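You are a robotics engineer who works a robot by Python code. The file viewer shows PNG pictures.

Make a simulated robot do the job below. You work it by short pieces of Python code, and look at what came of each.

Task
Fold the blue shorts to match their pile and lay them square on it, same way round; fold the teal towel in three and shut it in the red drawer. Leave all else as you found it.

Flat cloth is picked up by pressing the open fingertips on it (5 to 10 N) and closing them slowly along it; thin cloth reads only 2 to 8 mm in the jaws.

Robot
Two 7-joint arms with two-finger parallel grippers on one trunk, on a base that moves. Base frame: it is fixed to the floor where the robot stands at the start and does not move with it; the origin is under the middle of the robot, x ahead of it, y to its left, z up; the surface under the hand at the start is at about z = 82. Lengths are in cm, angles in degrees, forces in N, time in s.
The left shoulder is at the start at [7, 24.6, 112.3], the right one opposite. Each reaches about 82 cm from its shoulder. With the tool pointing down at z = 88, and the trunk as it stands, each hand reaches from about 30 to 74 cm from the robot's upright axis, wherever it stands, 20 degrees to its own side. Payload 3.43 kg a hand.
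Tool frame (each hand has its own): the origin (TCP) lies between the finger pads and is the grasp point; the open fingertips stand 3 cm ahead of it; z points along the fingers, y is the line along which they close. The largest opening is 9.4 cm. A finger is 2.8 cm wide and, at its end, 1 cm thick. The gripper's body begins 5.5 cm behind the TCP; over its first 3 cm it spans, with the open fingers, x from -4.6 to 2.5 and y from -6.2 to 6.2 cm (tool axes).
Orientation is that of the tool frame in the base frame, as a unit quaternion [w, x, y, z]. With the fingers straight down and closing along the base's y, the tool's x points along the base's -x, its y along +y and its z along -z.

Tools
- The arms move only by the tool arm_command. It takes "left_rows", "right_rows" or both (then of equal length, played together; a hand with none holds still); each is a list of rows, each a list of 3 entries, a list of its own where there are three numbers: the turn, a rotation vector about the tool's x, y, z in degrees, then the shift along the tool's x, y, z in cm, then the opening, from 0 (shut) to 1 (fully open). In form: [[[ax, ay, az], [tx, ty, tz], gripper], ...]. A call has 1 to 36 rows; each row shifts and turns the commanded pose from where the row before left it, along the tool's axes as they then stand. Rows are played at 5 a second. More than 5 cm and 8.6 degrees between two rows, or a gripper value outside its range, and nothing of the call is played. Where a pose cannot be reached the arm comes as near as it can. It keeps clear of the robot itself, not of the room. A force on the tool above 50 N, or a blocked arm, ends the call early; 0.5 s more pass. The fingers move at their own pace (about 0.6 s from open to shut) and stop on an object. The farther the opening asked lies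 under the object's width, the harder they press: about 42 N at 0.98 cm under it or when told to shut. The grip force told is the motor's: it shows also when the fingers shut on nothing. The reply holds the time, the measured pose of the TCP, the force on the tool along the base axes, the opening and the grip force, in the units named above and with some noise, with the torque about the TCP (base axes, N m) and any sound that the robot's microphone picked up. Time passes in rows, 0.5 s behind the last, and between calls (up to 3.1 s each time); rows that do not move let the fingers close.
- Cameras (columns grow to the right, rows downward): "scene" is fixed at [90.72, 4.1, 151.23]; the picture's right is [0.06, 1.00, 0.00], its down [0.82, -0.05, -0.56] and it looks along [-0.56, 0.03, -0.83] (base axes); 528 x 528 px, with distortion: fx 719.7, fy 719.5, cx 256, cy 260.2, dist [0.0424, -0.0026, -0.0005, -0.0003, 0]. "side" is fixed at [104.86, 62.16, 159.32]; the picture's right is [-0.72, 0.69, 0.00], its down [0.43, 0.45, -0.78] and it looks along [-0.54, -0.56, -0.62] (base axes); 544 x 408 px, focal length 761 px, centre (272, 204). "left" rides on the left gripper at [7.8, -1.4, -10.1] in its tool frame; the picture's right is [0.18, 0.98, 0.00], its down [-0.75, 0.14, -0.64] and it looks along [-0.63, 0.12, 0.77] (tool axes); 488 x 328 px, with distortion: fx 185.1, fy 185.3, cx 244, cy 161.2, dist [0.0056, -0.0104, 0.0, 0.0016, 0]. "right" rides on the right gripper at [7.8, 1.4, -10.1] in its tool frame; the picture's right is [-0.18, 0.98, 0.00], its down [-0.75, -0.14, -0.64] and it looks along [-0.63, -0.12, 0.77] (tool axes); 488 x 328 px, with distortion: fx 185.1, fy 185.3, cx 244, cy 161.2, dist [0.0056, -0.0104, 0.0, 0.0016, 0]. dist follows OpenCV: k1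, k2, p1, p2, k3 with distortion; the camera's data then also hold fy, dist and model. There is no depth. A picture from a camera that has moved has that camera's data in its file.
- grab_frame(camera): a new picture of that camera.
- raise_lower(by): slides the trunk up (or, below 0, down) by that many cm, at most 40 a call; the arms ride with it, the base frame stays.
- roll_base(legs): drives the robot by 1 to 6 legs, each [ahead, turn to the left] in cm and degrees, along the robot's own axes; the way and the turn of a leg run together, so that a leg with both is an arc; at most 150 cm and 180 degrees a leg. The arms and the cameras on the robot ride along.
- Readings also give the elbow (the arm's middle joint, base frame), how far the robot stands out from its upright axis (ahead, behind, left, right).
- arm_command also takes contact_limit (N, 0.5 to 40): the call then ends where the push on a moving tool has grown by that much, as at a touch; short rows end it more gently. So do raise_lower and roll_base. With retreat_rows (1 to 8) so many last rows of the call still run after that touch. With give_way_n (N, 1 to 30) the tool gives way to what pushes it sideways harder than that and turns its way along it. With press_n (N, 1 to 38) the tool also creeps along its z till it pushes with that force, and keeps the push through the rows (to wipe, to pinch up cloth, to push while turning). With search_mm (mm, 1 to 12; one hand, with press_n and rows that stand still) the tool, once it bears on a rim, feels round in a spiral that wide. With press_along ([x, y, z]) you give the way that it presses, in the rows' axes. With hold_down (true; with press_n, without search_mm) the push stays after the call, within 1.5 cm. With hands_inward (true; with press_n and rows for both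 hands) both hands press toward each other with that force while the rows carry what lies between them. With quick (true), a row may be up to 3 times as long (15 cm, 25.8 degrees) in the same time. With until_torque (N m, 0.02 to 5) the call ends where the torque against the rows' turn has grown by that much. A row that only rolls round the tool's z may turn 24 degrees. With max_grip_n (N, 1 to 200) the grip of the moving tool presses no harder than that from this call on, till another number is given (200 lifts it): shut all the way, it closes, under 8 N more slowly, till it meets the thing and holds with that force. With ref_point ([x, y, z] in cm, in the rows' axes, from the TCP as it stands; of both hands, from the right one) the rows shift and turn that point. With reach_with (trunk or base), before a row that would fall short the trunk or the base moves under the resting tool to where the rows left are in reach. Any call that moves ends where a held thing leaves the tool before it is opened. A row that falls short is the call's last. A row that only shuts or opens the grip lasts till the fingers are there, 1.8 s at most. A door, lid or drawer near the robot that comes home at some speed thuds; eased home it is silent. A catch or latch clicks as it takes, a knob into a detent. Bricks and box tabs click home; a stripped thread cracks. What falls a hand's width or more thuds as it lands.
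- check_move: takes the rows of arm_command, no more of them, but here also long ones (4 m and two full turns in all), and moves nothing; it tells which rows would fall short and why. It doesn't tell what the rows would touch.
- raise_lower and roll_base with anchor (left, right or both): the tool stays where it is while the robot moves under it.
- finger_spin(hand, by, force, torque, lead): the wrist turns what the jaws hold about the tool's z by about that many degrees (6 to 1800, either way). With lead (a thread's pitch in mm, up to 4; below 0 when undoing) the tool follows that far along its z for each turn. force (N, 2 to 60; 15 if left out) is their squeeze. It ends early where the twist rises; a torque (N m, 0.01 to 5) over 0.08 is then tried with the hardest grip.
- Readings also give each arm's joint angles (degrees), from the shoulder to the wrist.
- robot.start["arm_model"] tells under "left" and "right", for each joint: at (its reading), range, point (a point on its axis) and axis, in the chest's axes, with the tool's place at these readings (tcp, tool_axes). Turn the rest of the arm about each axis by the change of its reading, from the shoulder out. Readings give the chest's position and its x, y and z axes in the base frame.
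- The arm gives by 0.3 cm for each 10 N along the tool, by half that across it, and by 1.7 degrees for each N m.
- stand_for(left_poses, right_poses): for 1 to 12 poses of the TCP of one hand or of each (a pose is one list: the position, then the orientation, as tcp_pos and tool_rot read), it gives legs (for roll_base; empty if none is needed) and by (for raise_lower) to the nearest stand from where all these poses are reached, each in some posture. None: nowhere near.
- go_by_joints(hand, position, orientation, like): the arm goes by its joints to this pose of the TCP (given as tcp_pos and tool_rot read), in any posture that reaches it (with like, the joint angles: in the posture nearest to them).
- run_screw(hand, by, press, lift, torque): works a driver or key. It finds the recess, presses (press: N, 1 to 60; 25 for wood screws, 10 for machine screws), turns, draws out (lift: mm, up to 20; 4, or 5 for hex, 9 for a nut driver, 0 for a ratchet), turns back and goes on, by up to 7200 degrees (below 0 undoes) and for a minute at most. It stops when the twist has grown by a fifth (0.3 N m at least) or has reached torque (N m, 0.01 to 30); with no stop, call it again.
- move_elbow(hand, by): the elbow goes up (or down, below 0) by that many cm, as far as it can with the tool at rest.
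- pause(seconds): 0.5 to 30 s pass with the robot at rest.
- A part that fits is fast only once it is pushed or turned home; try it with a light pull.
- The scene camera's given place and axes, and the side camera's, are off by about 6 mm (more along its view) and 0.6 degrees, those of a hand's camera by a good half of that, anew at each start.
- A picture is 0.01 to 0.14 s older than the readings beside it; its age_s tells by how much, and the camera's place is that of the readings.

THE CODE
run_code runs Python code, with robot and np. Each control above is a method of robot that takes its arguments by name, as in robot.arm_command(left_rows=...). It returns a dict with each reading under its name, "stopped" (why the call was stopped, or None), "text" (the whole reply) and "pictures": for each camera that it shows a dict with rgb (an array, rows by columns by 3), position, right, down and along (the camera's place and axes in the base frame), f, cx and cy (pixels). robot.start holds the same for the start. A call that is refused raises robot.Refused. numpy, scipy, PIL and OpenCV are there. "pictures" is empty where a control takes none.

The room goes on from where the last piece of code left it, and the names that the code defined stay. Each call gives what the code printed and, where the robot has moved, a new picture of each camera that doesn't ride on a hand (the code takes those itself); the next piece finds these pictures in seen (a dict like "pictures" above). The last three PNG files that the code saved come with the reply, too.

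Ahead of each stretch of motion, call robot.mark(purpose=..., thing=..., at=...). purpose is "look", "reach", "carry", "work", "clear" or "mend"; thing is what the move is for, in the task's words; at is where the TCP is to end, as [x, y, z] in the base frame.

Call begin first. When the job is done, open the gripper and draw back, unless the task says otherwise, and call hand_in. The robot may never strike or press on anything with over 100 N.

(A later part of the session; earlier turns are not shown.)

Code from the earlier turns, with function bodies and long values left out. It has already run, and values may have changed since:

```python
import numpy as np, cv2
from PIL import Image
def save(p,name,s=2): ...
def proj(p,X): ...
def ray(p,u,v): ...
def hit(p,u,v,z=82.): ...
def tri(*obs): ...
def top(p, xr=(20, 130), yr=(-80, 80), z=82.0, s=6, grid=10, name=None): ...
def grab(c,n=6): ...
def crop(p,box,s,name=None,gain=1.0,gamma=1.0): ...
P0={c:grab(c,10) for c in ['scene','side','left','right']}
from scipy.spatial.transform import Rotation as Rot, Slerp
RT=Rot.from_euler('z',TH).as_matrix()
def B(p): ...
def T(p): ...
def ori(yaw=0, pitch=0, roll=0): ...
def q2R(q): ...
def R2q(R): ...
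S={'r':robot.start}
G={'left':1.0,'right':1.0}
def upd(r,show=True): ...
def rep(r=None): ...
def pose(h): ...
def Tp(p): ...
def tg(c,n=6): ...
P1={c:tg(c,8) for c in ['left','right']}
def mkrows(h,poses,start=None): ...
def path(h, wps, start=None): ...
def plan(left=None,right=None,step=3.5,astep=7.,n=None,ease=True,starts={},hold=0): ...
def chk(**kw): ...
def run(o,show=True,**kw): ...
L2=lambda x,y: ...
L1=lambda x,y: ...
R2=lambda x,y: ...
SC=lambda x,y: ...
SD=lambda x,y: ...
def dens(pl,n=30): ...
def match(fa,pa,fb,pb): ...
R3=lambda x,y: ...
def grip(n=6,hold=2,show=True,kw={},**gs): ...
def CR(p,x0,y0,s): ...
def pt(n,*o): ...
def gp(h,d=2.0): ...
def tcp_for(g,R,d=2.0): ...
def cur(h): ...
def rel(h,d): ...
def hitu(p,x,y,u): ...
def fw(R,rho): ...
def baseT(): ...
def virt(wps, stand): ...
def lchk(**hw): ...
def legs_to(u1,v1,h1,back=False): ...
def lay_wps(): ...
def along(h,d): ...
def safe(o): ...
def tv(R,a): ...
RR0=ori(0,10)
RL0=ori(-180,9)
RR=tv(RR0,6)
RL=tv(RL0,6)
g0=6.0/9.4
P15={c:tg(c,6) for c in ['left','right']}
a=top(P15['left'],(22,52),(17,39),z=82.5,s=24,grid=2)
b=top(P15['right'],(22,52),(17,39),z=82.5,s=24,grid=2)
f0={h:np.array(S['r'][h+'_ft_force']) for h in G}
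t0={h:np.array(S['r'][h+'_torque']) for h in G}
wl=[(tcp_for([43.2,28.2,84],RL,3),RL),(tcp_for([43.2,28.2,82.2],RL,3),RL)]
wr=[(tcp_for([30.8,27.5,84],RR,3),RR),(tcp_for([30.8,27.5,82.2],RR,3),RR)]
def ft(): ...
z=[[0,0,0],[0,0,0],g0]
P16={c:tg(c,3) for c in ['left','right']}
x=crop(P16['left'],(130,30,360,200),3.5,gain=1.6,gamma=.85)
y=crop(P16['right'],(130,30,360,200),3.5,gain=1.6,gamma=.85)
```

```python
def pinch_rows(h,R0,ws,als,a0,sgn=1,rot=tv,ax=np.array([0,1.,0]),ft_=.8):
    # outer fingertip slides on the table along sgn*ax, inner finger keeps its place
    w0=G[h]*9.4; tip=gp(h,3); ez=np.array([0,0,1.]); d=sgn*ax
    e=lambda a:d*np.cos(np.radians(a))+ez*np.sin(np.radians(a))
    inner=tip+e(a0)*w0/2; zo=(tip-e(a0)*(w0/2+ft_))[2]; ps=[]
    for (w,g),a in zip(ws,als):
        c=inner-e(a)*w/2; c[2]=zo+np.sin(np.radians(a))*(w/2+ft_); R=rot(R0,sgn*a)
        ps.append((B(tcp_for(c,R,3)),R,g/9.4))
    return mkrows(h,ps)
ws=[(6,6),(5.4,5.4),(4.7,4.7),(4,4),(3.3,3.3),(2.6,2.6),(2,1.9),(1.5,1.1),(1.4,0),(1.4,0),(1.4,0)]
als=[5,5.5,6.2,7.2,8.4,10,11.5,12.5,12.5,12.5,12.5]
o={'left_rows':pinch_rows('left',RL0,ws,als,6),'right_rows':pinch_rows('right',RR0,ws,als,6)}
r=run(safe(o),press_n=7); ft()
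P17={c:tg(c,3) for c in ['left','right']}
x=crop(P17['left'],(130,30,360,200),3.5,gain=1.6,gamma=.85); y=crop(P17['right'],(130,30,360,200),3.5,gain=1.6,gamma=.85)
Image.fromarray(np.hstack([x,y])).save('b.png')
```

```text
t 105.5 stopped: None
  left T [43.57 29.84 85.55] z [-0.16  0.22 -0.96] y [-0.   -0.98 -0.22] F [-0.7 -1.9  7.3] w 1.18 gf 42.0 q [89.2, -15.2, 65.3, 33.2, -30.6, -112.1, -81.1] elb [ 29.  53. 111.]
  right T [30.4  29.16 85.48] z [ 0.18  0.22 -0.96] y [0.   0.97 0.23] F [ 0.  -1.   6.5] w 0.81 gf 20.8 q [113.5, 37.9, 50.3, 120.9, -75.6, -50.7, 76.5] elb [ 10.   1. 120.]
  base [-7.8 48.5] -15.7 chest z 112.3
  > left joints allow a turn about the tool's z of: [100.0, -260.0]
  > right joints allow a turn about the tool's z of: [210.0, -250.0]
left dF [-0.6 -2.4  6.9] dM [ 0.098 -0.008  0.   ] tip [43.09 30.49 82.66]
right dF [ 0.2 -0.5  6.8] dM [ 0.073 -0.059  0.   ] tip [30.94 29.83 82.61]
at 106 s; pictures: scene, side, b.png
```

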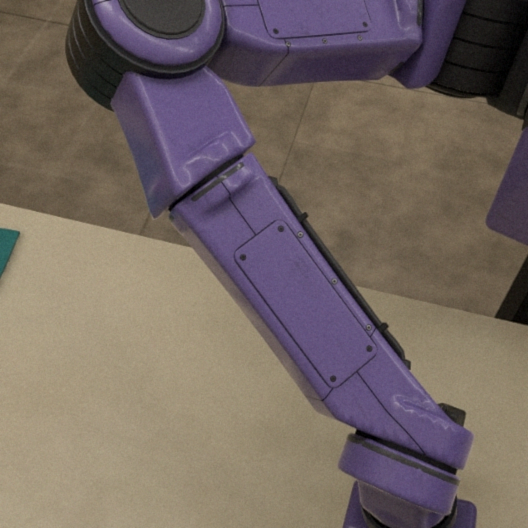

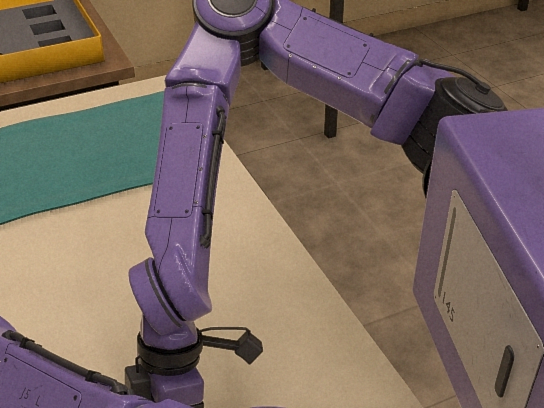

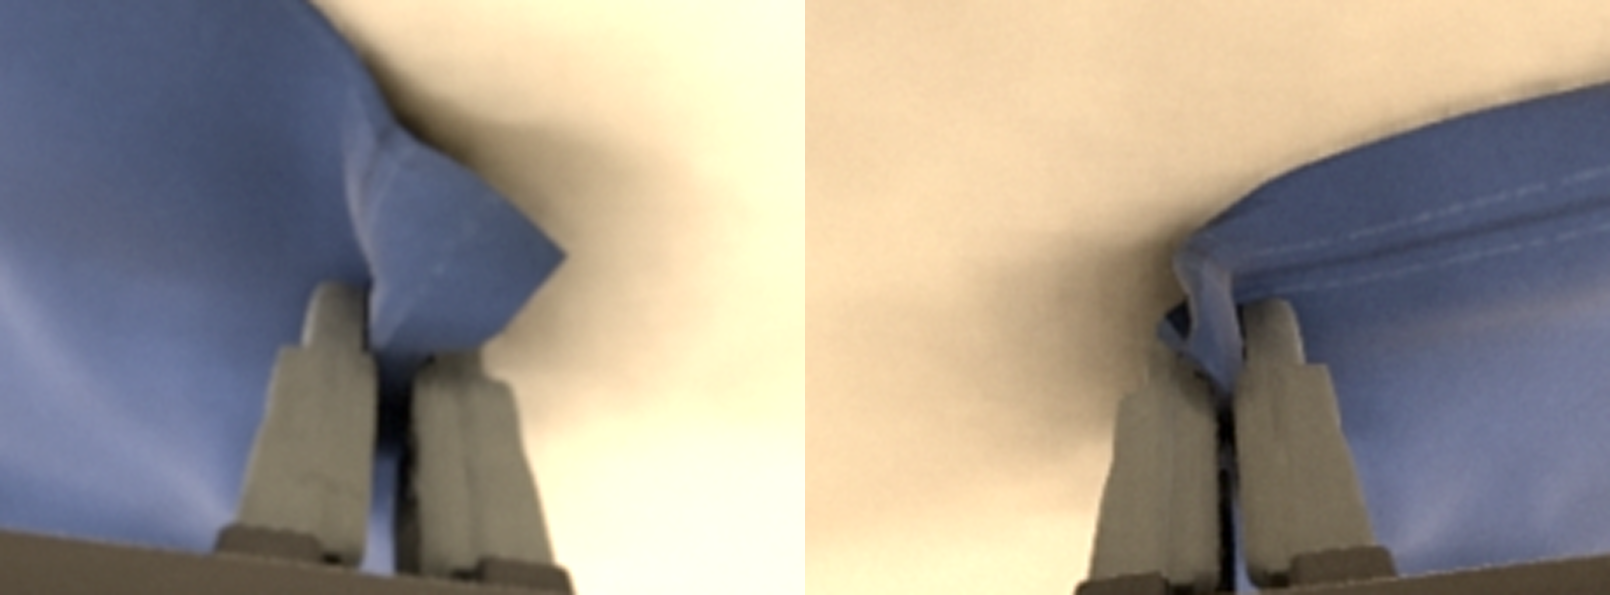

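```python
def W(tip,R,g=None): return (tcp_for(tip,R,3),R,g)
def yw(R,a): return RT@Rot.from_euler('z',a,degrees=True).as_matrix()@RT.T@R
wl=[W([43,30.7,87],tv(RL0,12)),W([43,31.8,92],yw(tv(RL0,10),-6)),W([42.9,33.2,95.5],yw(tv(RL0,6),-14))]
wr=[W([30.9,30.4,87],tv(RR0,12)),W([30.9,32.8,92.5],yw(tv(RR0,10),-6)),W([31.1,35.8,96.5],yw(tv(RR0,6),-14))]
robot.mark(purpose='work',thing='blue shorts, waist half folded over the legs',at=B([30,75,90]).tolist())
r=run(safe(plan(left=wl,right=wr,step=1.6,hold=1))); ft()
P18={c:tg(c,4) for c in ['left','right']}
x=crop(P18['left'],(100,0,390,200),3,gain=1.6,gamma=.85); y=crop(P18['right'],(100,0,390,200),3,gain=1.6,gamma=.85)
Image.fromarray(np.hstack([x,y])).save('b.png')
```

```text
t 108.6 stopped: None
  left T [43.43 32.79 98.08] z [-0.13  0.14 -0.98] y [-0.25 -0.96 -0.11] F [-1.   0.8 -0.5] w 1.15 gf 40.8 q [105.0, 1.1, 73.6, 58.8, -25.7, -116.4, -84.8] elb [ 32.  61. 119.]
  right T [30.56 35.69 99.08] z [ 0.19  0.06 -0.98] y [0.24 0.97 0.1 ] F [ 0.4 -0.4 -1.6] w 0.76 gf 17.2 q [133.8, 23.2, 59.7, 118.5, -47.8, -67.7, 98.7] elb [ 10.   9. 130.]
  base [-7.8 48.5] -15.7 chest z 112.14
  > left joints allow a turn about the tool's z of: [120.0, -220.0]
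  > right joints allow a turn about the tool's z of: [130.0, -320.0]
left dF [-1.   0.3 -0.9] dM [0.056 0.051 0.02 ] tip [43.04 33.22 95.14]
right dF [ 0.5  0.2 -1.3] dM [-0.025 -0.051  0.02 ] tip [31.13 35.86 96.14]
at 109 s; pictures: scene, side, b.png
```

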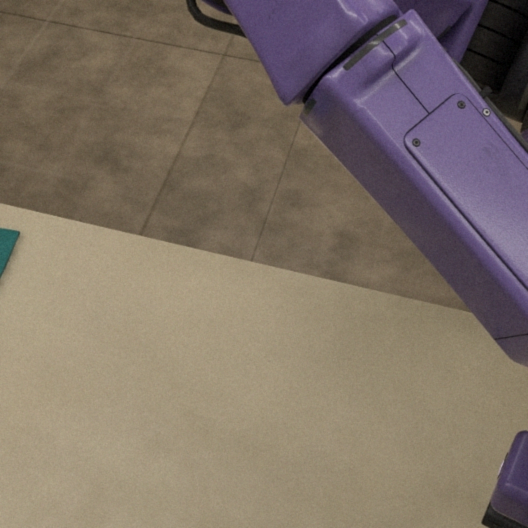

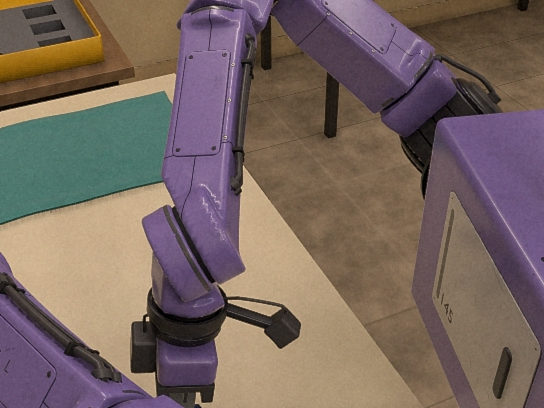

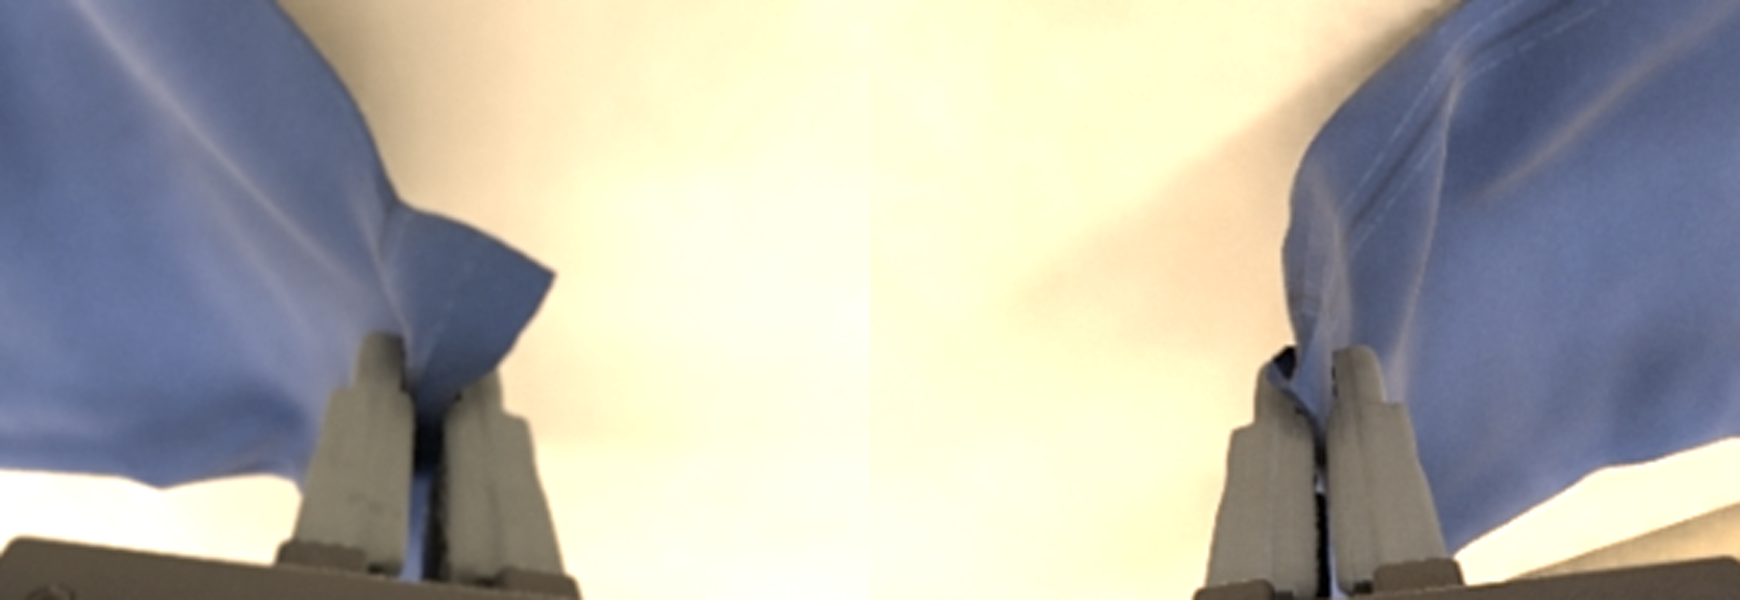

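```python
r=upd(robot.roll_base(legs=[[0,39]])); ft()
P19={c:tg(c,4) for c in ['left','right']}
x=crop(P19['left'],(60,0,430,200),2.4,gain=1.6,gamma=.85); y=crop(P19['right'],(60,0,430,200),2.4,gain=1.6,gamma=.85)
Image.fromarray(np.hstack([x,y])).save('b.png')
a=top(P19['left'],(20,62),(42,86),z=85,s=16,grid=5); b=top(P19['right'],(20,62),(42,86),z=85,s=16,grid=5)
Image.fromarray(np.clip(np.hstack([a,b])*1.5,0,255).astype(np.uint8)).save('a.png')
```

```text
t 111.0 stopped: None
  left T [41.69 69.01 98.07] z [-0.19  0.03 -0.98] y [ 0.42 -0.9  -0.11] F [-1.   0.1  0. ] w 1.15 gf 41.1 q [105.2, 1.4, 73.5, 59.5, -26.0, -115.9, -84.7] elb [ 15.  83. 119.]
  right T [29.98 63.14 99.04] z [ 0.11  0.16 -0.98] y [-0.43  0.9   0.1 ] F [-0.1 -0.7 -0.8] w 0.76 gf 17.8 q [133.8, 23.0, 59.6, 118.4, -47.7, -67.5, 98.8] elb [ 31.  29. 130.]
  base [-7.8 48.6] 23.8 chest z 112.14
left dF [-0.9 -0.4 -0.4] dM [-0.044 -0.057  0.01 ] tip [41.13 69.11 95.12]
right dF [ 0.  -0.1 -0.5] dM [ 0.016 -0.016 -0.06 ] tip [30.31 63.62 96.1 ]
at 111 s; pictures: scene, side, b.png, a.png
```

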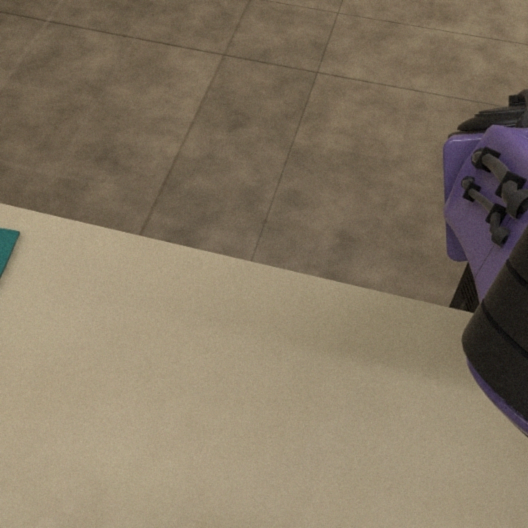

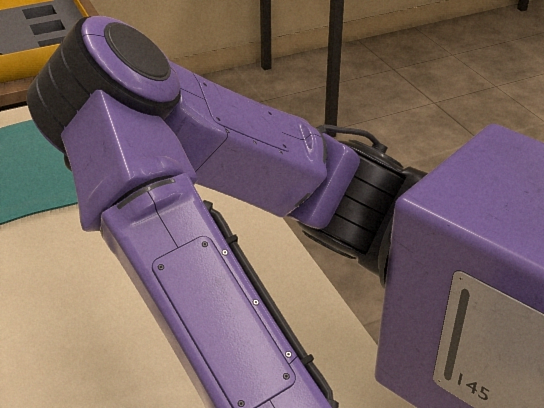

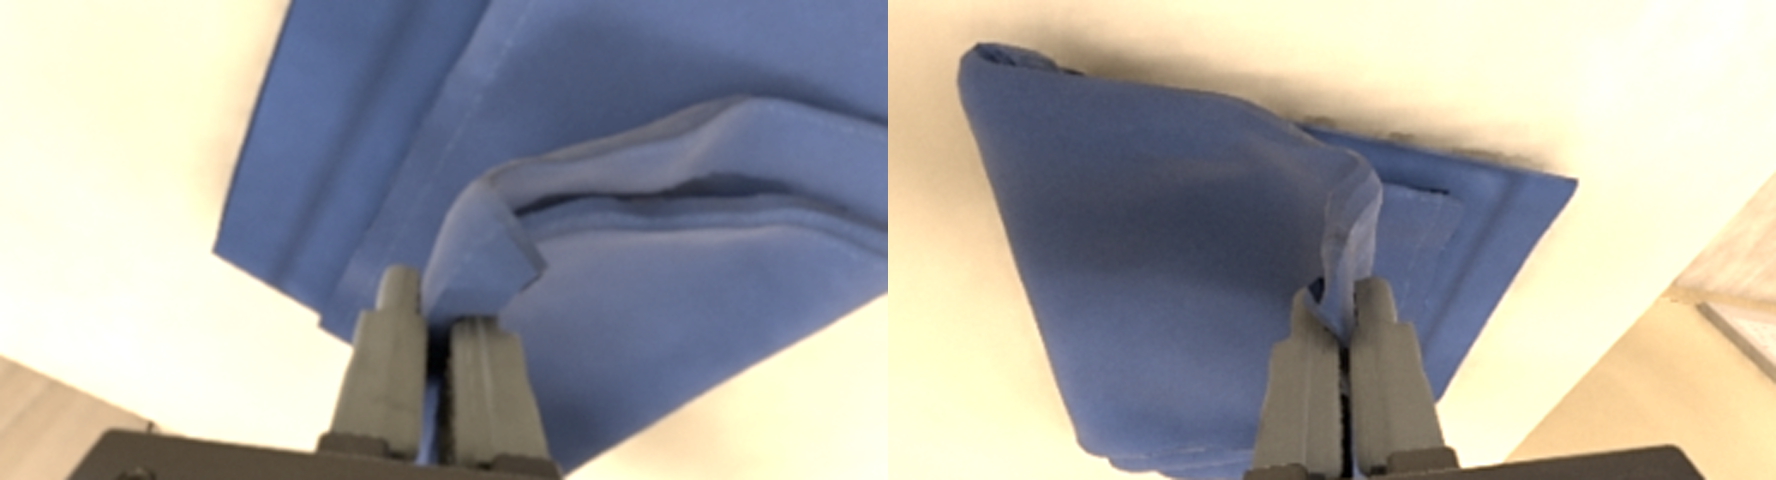

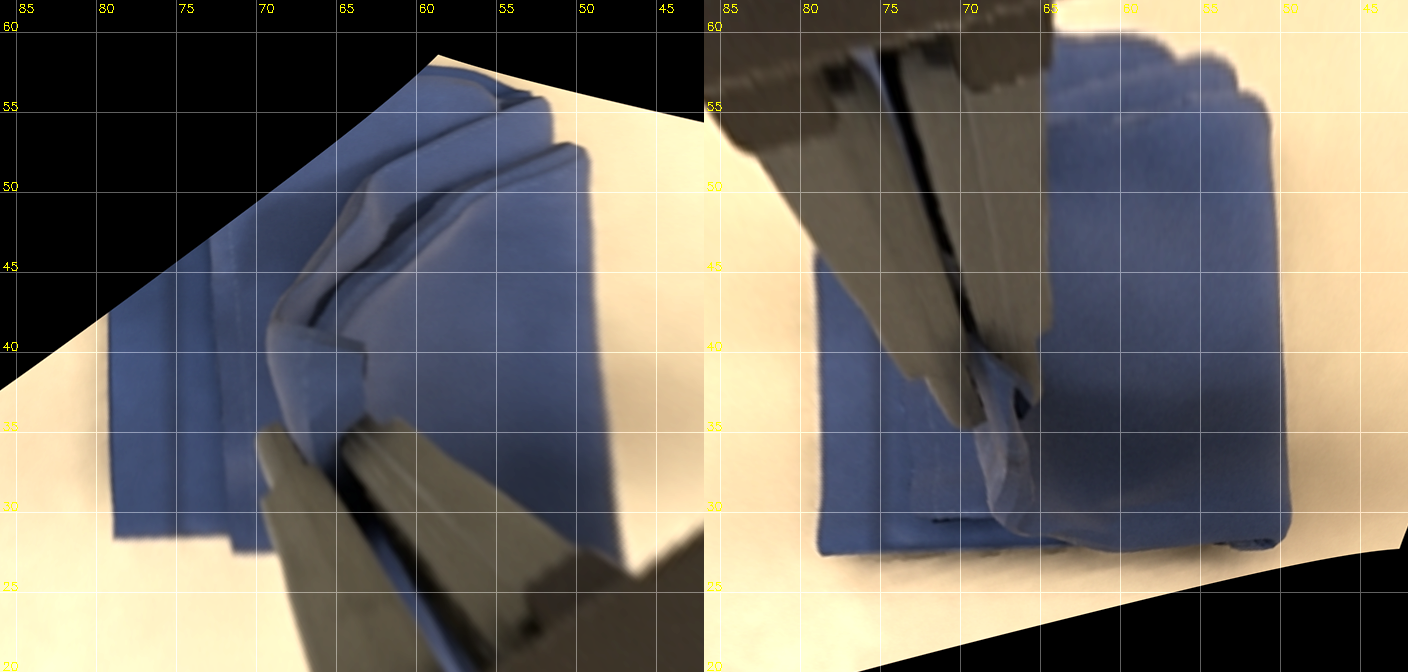

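```python
wl=[W([42,71.5,93.5],yw(tv(RL0,-6),12)),W([42.7,74.0,88.6],tv(RL0,-22))]
wr=[W([30.5,69.5,94],yw(tv(RR0,-6),12)),W([30.6,74.2,88.6],tv(RR0,-22))]
r=run(safe(plan(left=wl,right=wr,step=1.4,astep=5,hold=1))); ft()
P20={c:tg(c,4) for c in ['left','right']}
x=crop(P20['left'],(60,0,488,200),2,gain=1.6,gamma=.85); y=crop(P20['right'],(0,0,430,200),2,gain=1.6,gamma=.85)
Image.fromarray(np.hstack([x,y])).save('b.png')
a=top(P20['left'],(20,62),(42,86),z=85.5,s=16,grid=5); b=top(P20['right'],(20,62),(42,86),z=85.5,s=16,grid=5)
Image.fromarray(np.clip(np.hstack([a,b])*1.5,0,255).astype(np.uint8)).save('a.png')
print(P20['left']['position'],P20['right']['position'])
```

```text
t 115.4 stopped: None
  left T [43.13 75.16 91.39] z [-0.16 -0.37 -0.91] y [ 0.   -0.93  0.38] F [-1.1  0.9  0.7] w 1.18 gf 41.3 q [110.3, 1.6, 37.0, 54.1, 11.3, -88.9, -156.4] elb [ 14.  84. 120.]
  right T [30.   75.23 91.51] z [ 0.18 -0.36 -0.91] y [-0.    0.93 -0.37] F [-0.2 -0.8 -0.3] w 0.76 gf 17.7 q [113.9, -22.7, 53.8, 62.5, -21.6, -105.7, 124.8] elb [ 25.  51. 121.]
  base [-7.8 48.6] 23.8 chest z 112.09
  > left joints allow a turn about the tool's z of: [0.0, -200.0]
  > right joints allow a turn about the tool's z of: [0.0, -100.0]
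left dF [-1.   0.4  0.3] dM [-0.006 -0.076  0.05 ] tip [42.66 74.04 88.65]
right dF [-0.1 -0.3  0. ] dM [-0.069 -0.077  0.08 ] tip [30.53 74.14 88.77]
[52.40901631 79.87730034 98.9       ] [20.60372254 79.92407658 98.89      ]
at 116 s; pictures: scene, side, b.png, a.png
```

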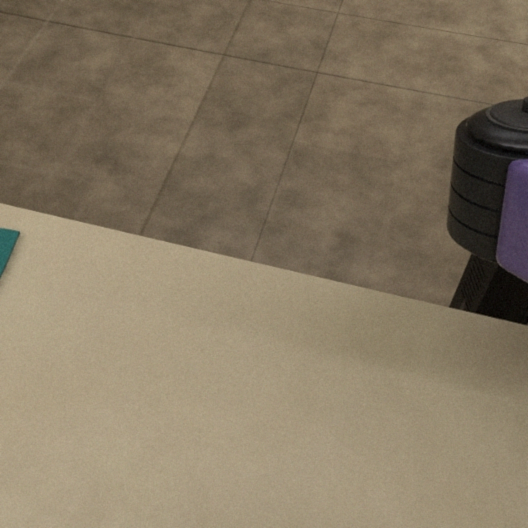

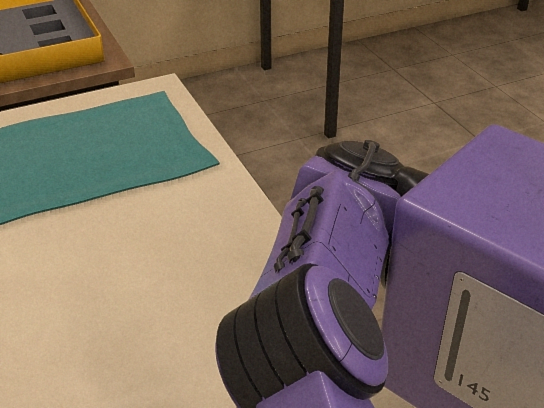

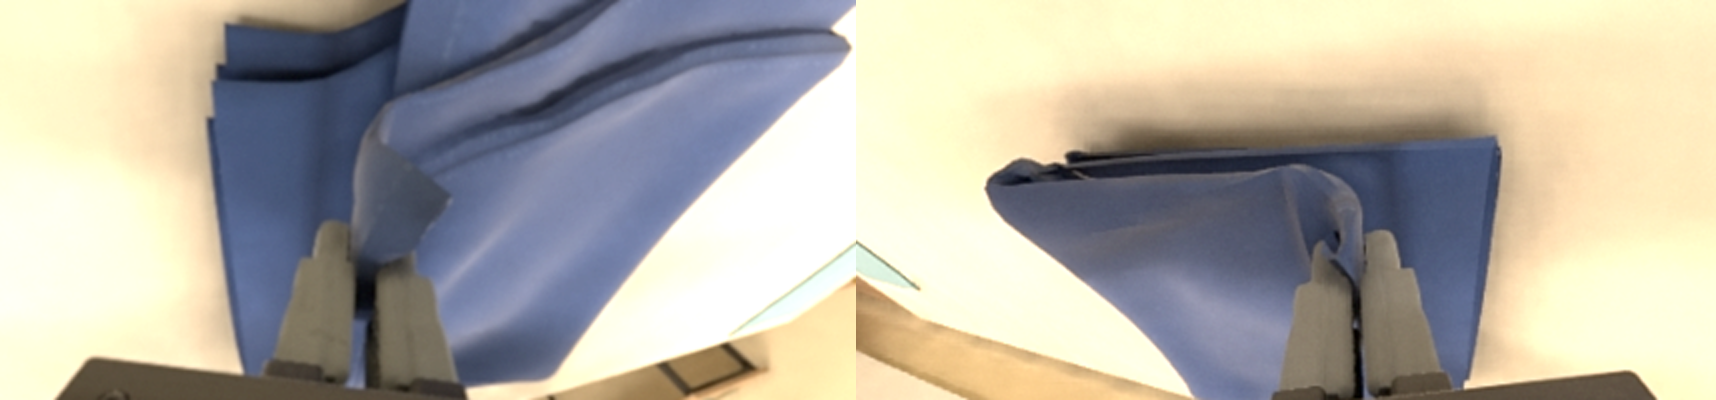

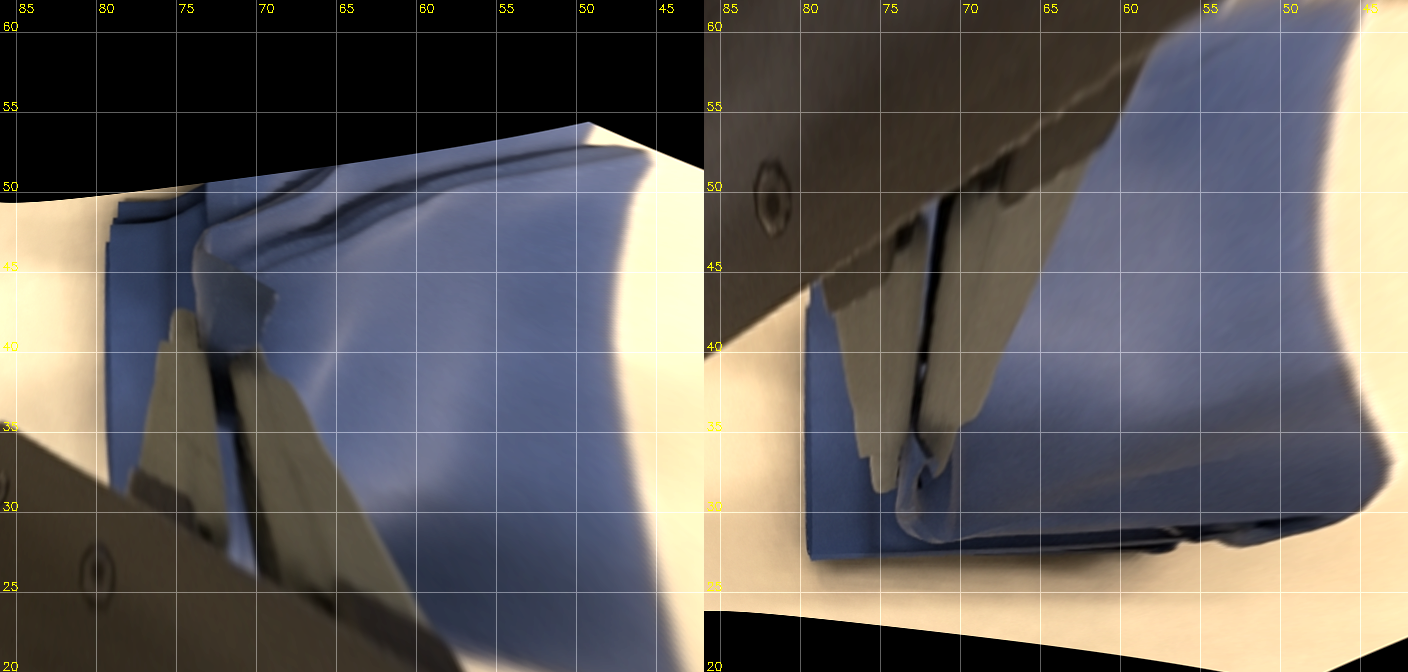

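```python
robot.mark(purpose='clear',thing='blue shorts',at=B([30,81,93]).tolist())
G['left']=.12;G['right']=.08
def cg(h,tip,R,g): return W(tip,R,g)
wl=[W([42.7,75.8,89.0],tv(RL0,-20),.62)]; wr=[W([30.55,75.9,89.1],tv(RR0,-20),.62)]
r=run(safe(plan(left=wl,right=wr,n=4,ease=False,hold=2))); ft()
P21={c:tg(c,4) for c in ['left','right']}
x=crop(P21['left'],(120,0,380,200),3,gain=1.6,gamma=.85); y=crop(P21['right'],(110,0,370,200),3,gain=1.6,gamma=.85)
Image.fromarray(np.hstack([x,y])).save('b.png')
```

```text
t 117.7 stopped: None
  left T [43.2  76.88 91.75] z [-0.16 -0.34 -0.93] y [ 0.   -0.94  0.35] F [-0.9  1.1  0.4] w 5.87 gf 0.0 q [114.3, -4.5, 22.4, 53.0, 26.2, -89.3, -163.3] elb [ 15.  82. 122.]
  right T [30.1  76.99 91.81] z [ 0.17 -0.34 -0.93] y [ 0.    0.94 -0.34] F [-0.5  0.  -0.2] w 5.85 gf 0.1 q [108.2, -22.3, 60.0, 57.3, -26.7, -111.0, 128.1] elb [ 26.  51. 119.]
  base [-7.8 48.6] 23.8 chest z 112.13
  > left joints allow a turn about the tool's z of: [10.0, -110.0]
  > right joints allow a turn about the tool's z of: [0.0, -60.0]
left dF [-0.8  0.6  0. ] dM [-0.062 -0.096  0.05 ] tip [42.73 75.85 88.97]
right dF [-0.4  0.6  0.1] dM [-0.088 -0.052  0.02 ] tip [30.6  75.98 89.03]
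at 118 s; pictures: scene, side, b.png
```

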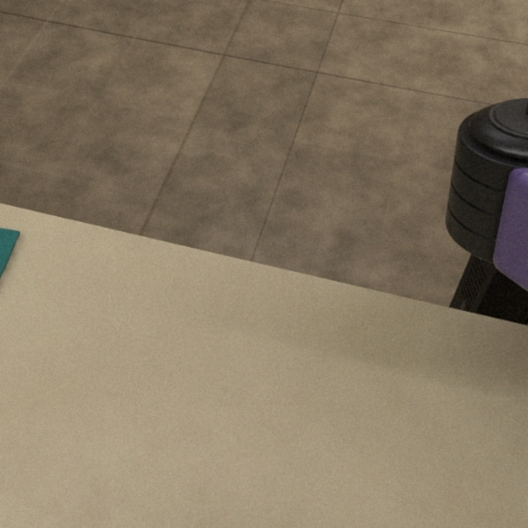

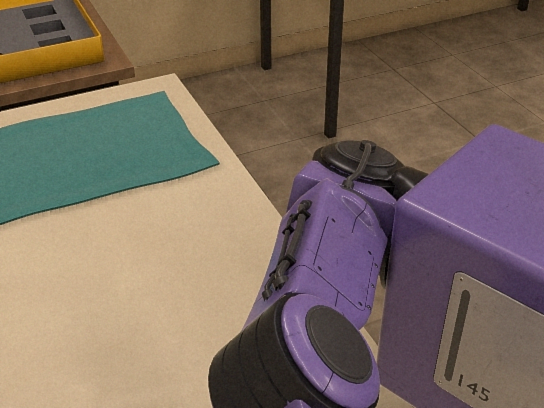

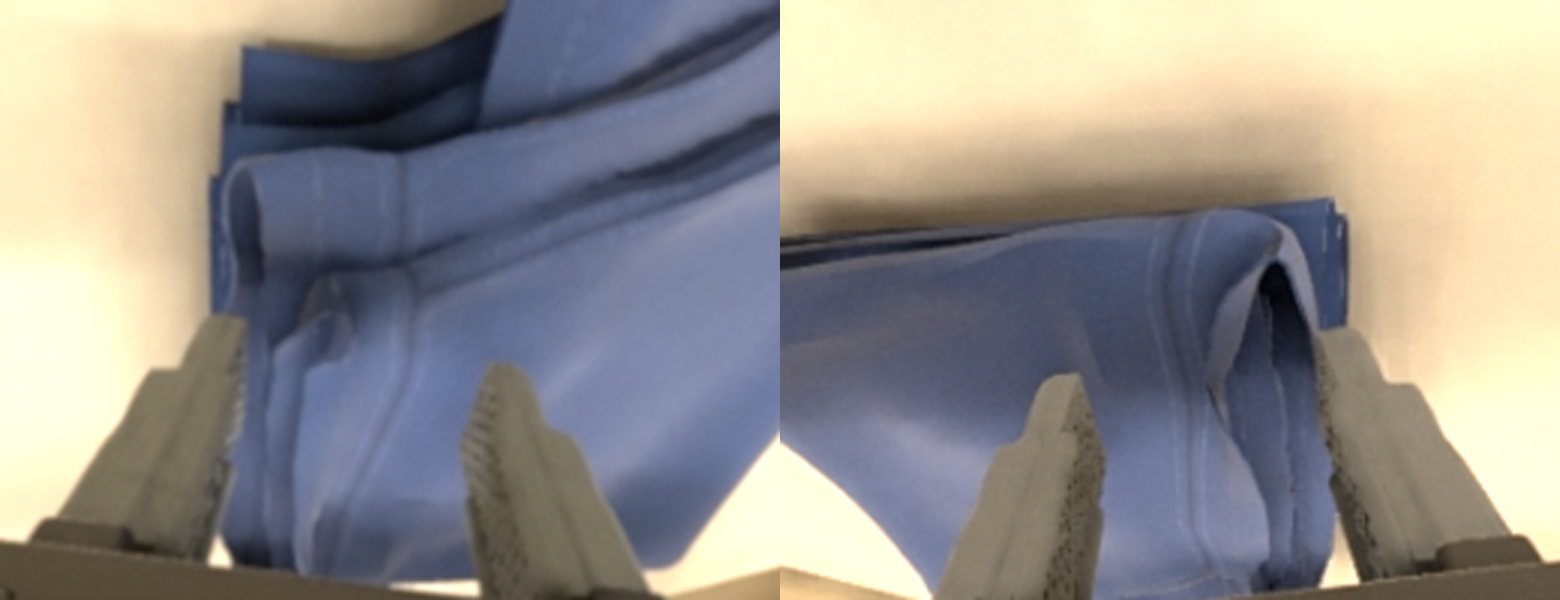

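```python
wl=[W([42.7,77.6,87.6],tv(RL0,-8),.62),W([42.7,82.6,86.9],tv(RL0,4),.62),W([43.5,83,92],tv(RL0,6),.7),W([50,80,103],yw(tv(ori(-180,4),4),30),1)]
wr=[W([30.6,77.6,87.6],tv(RR0,-8),.62),W([30.6,82.6,86.9],tv(RR0,4),.62),W([29.8,82.5,92],tv(RR0,6),.7),W([29,68,104],ori(0,6),1)]
o=plan(left=wl,right=wr,step=2.0,astep=6); print(robot.check_move(**o)['text'])
```

```text
left hand would fall short: row 14, 17, 18 (row 14: the arm would meet the other arm; short by 0.8 cm and 2.0 degrees; no clear posture reaches the last pose from here; it does with the base 10.0 cm ahead and 0.0 to the left; it does with the tool turned by [6.0, -29.0, -2.0] degrees about the base axes; with reach_with the robot looks for a place from which the rows are in reach)
right hand would fall short: row 9, 10, 11, 12, 13, 14 (row 9: the arm would meet the other arm; short by 1.4 cm and 0.0 degrees; another posture of the arm reaches the last pose; with reach_with the robot looks for a place from which the rows are in reach)
at 118 s; pictures: scene, side
```

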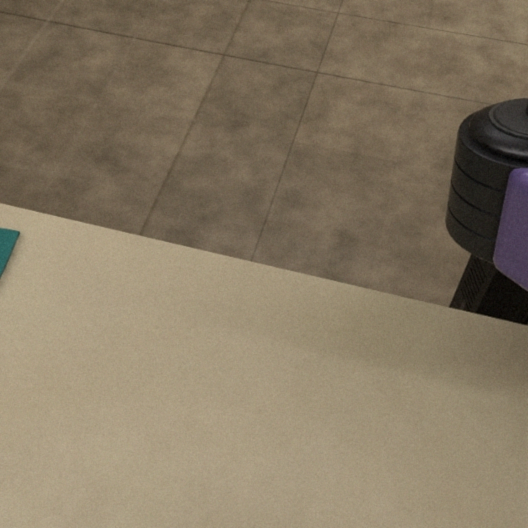

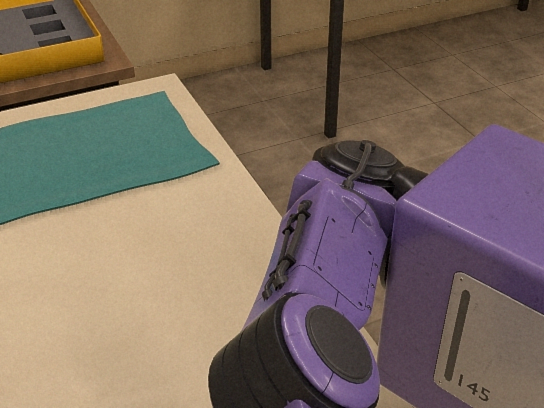

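```python
RL1=ori(-180,11); RR1=ori(0,13)
wl=[W([42.7,78.2,87.6],tv(RL1,-9),.62),W([42.7,83.6,86.9],tv(RL1,0),.62),W([43.5,86,92],yw(tv(RL1,0),8),.7),W([43,80,103],ori(-120,6),1)]
wr=[W([30.6,77.6,87.6],tv(RR1,-6),.62),W([30.6,82.4,87.1],tv(RR1,10),.62),W([29.5,81,92],tv(RR1,12),.7),W([28,60,102],ori(5,6),1)]
o=plan(left=wl,right=wr,step=2.0,astep=6); t=robot.check_move(**o)['text']; print(t)
if 'every row' in t:
    run(o)
    P22={c:tg(c,6) for c in ['left','right']}
    x=crop(P22['left'],(80,0,400,200),4,'b.png',gain=1.6,gamma=.85); y=crop(P22['right'],(110,0,430,200),4,'c.png',gain=1.6,gamma=.85)
    a=top(P22['left'],(20,62),(42,86),z=86,s=16,grid=5); b=top(P22['right'],(20,62),(42,86),z=86,s=16,grid=5)
    Image.fromarray(np.clip(np.hstack([a,b])*1.5,0,255).astype(np.uint8)).save('a.png')
```

```text
every row is in reach
t 122.6 stopped: None
  left T [ 43.09  80.16 105.98] z [-0.05 -0.08 -1.  ] y [ 0.87 -0.5  -0.  ] F [-0.2  0.6 -0.1] w 9.17 gf 0.1 q [134.5, -9.1, 14.9, 57.8, 28.7, -95.3, -98.1] elb [ 11.  78. 130.]
  right T [ 27.64  59.95 105.01] z [ 0.11  0.01 -0.99] y [-0.09  1.    0.01] F [-0.3 -0.1 -0.4] w 9.16 gf 0.1 q [133.6, 27.3, 71.2, 118.5, -33.0, -92.3, 128.2] elb [ 31.  27. 130.]
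  base [-7.8 48.6] 23.8 chest z 112.14
  > left joints allow a turn about the tool's z of: [140.0, -80.0]
  > right joints allow a turn about the tool's z of: [80.0, -350.0]
at 123 s; pictures: scene, side, b.png, c.png, a.png
```

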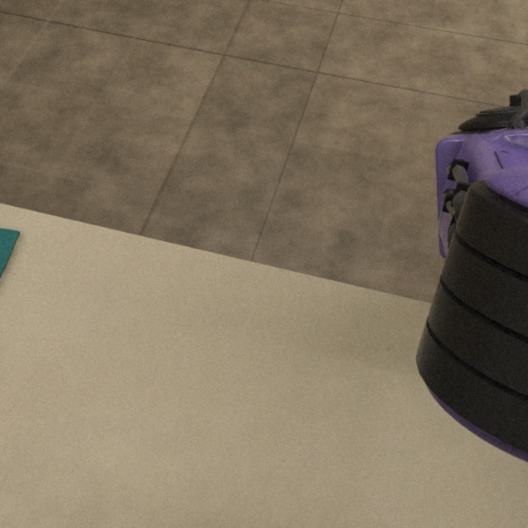

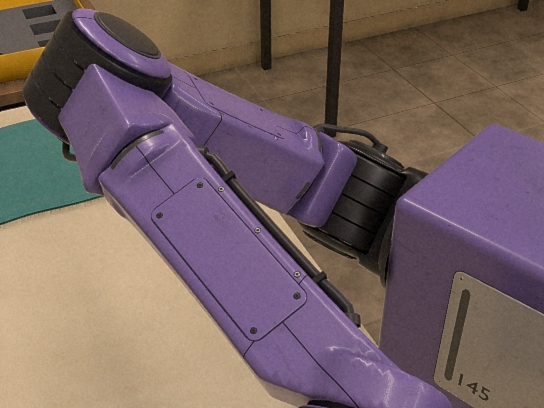

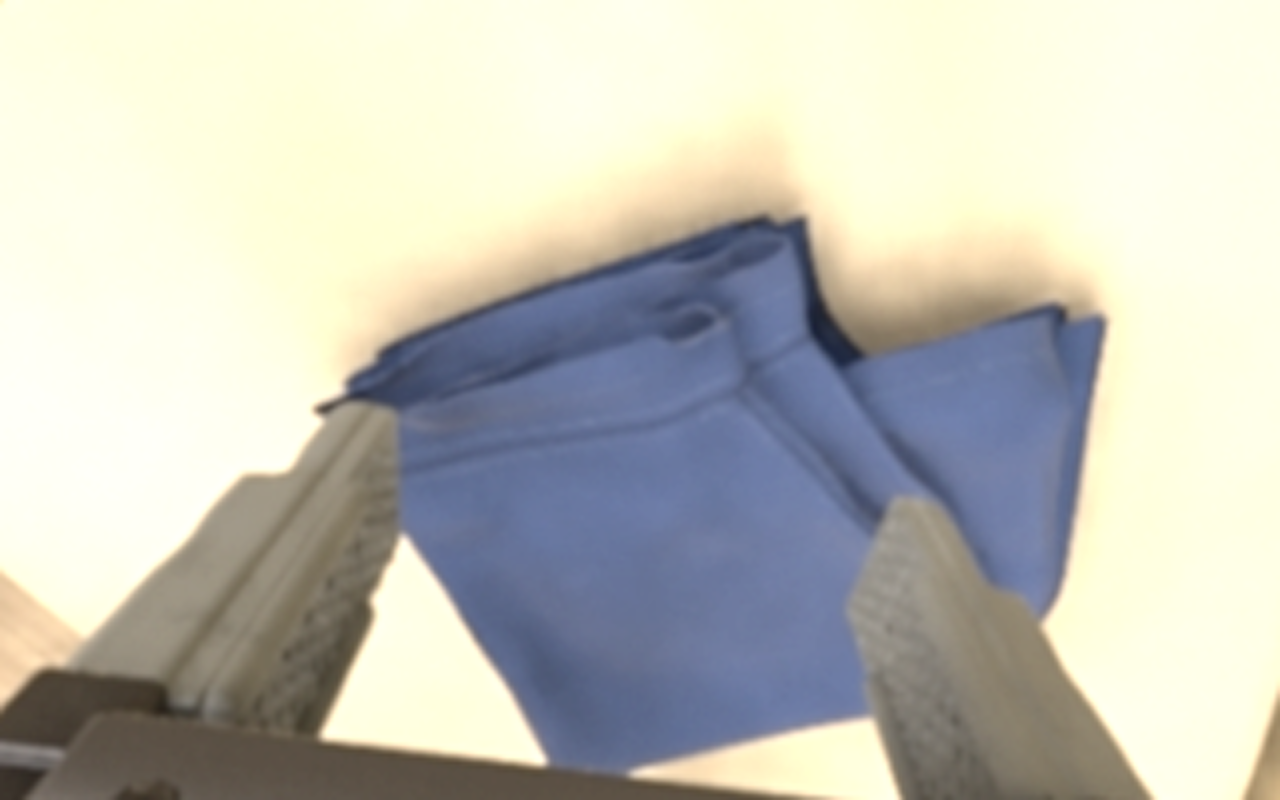

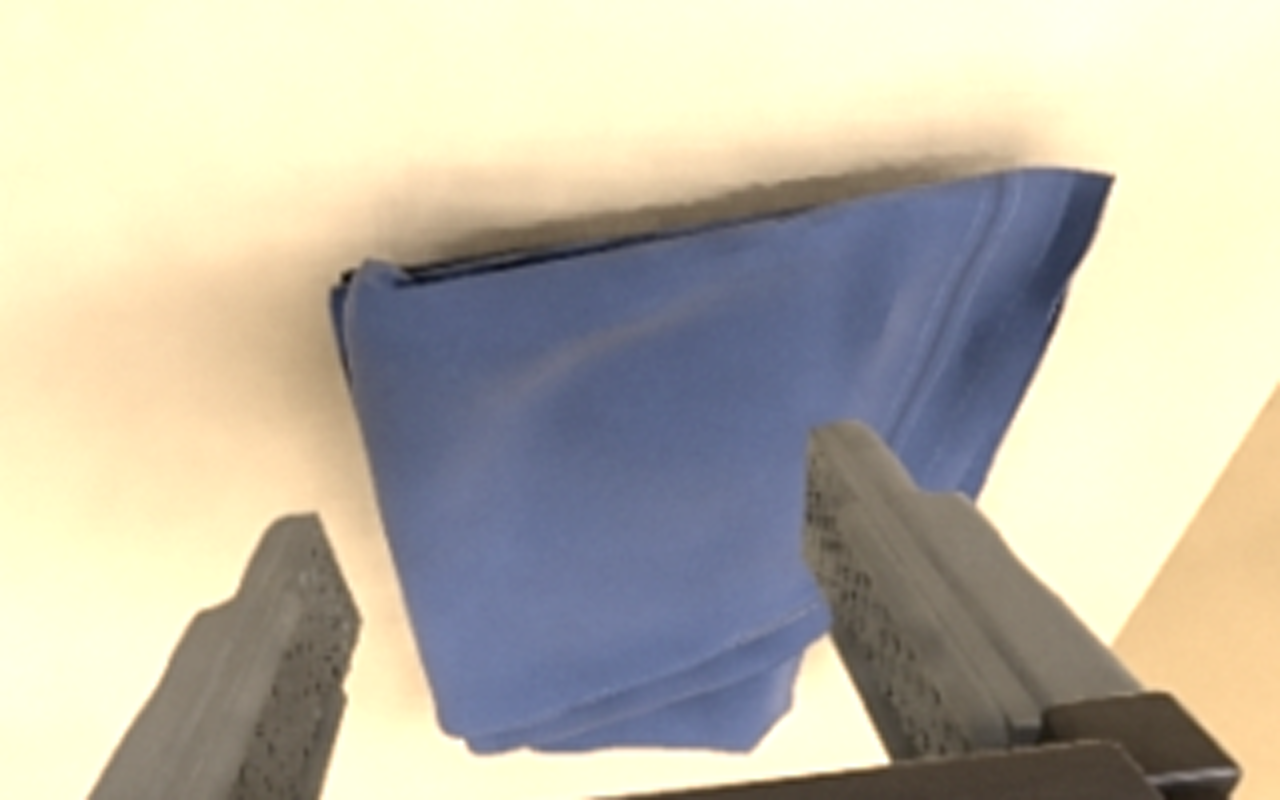

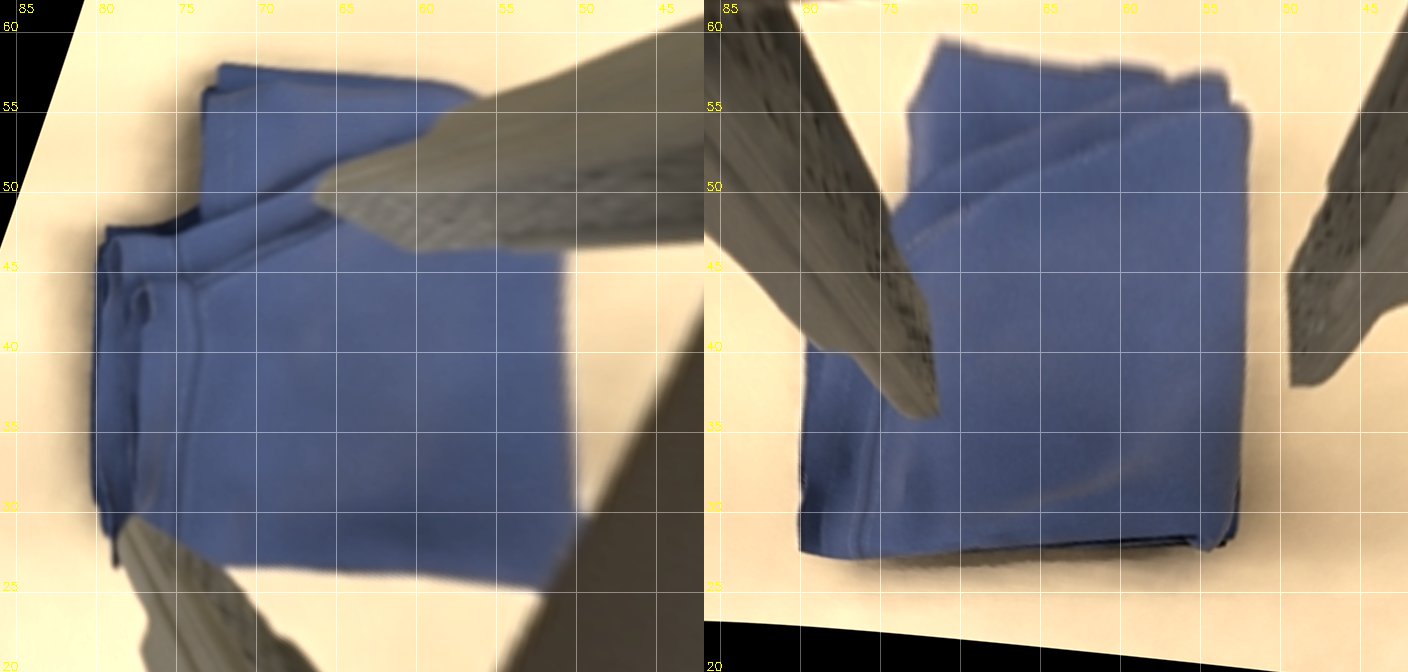

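```python
l=CR(P22['left'],80,0,4); rr=CR(P22['right'],110,0,4)
pt('band near corner',l(316,410),rr(1113,176))
pt('pile hem far corner',l(1105,316),rr(752,748))
print('fold edge'); match(l,[(640,770),(750,742),(860,718)],rr,[(352,300),(355,390),(400,590),(440,720)])
print('near edge'); match(l,[(410,540),(470,630),(520,700),(548,760)],rr,[(1020,170),(820,210),(600,252),(410,285),(370,262)])
r0=CR(P0['right'],0,0,2); r1=CR(P1['right'],0,0,3)
crop(P0['right'],(0,15,310,125),5,'a.png',gain=1.5); crop(P1['right'],(0,0,200,125),7,'b.png',gain=1.5)
print(P0['right']['position'],P1['right']['position'])
```

```text
band near corner [27.3 79.2 87.1] [0.06 0.06]
pile hem far corner [58.5 71.7 85.8] [0.52 0.52]
fold edge
(640, 770) [363. 424.] [32.2 53.5 88.9] 0.01
(750, 742) [391. 549.] [39.  52.7 87.7] 0.02
(860, 718) [417. 644.] [45.6 52.4 87.3] 0.02
near edge
(410, 540) [882. 198.] [27.2 72.  86.8] 0.02
(470, 630) [714. 230.] [27.4 66.3 87.6] 0.02
(520, 700) [548. 261.] [27.6 60.8 88. ] 0.01
(548, 760) [410. 285.] [27.5 56.4 89.1] 0.04
[-10.34428399 -13.18598835 108.2       ] [  1.2307535    5.93627373 108.16      ]
at 123 s; pictures: a.png, b.png
```

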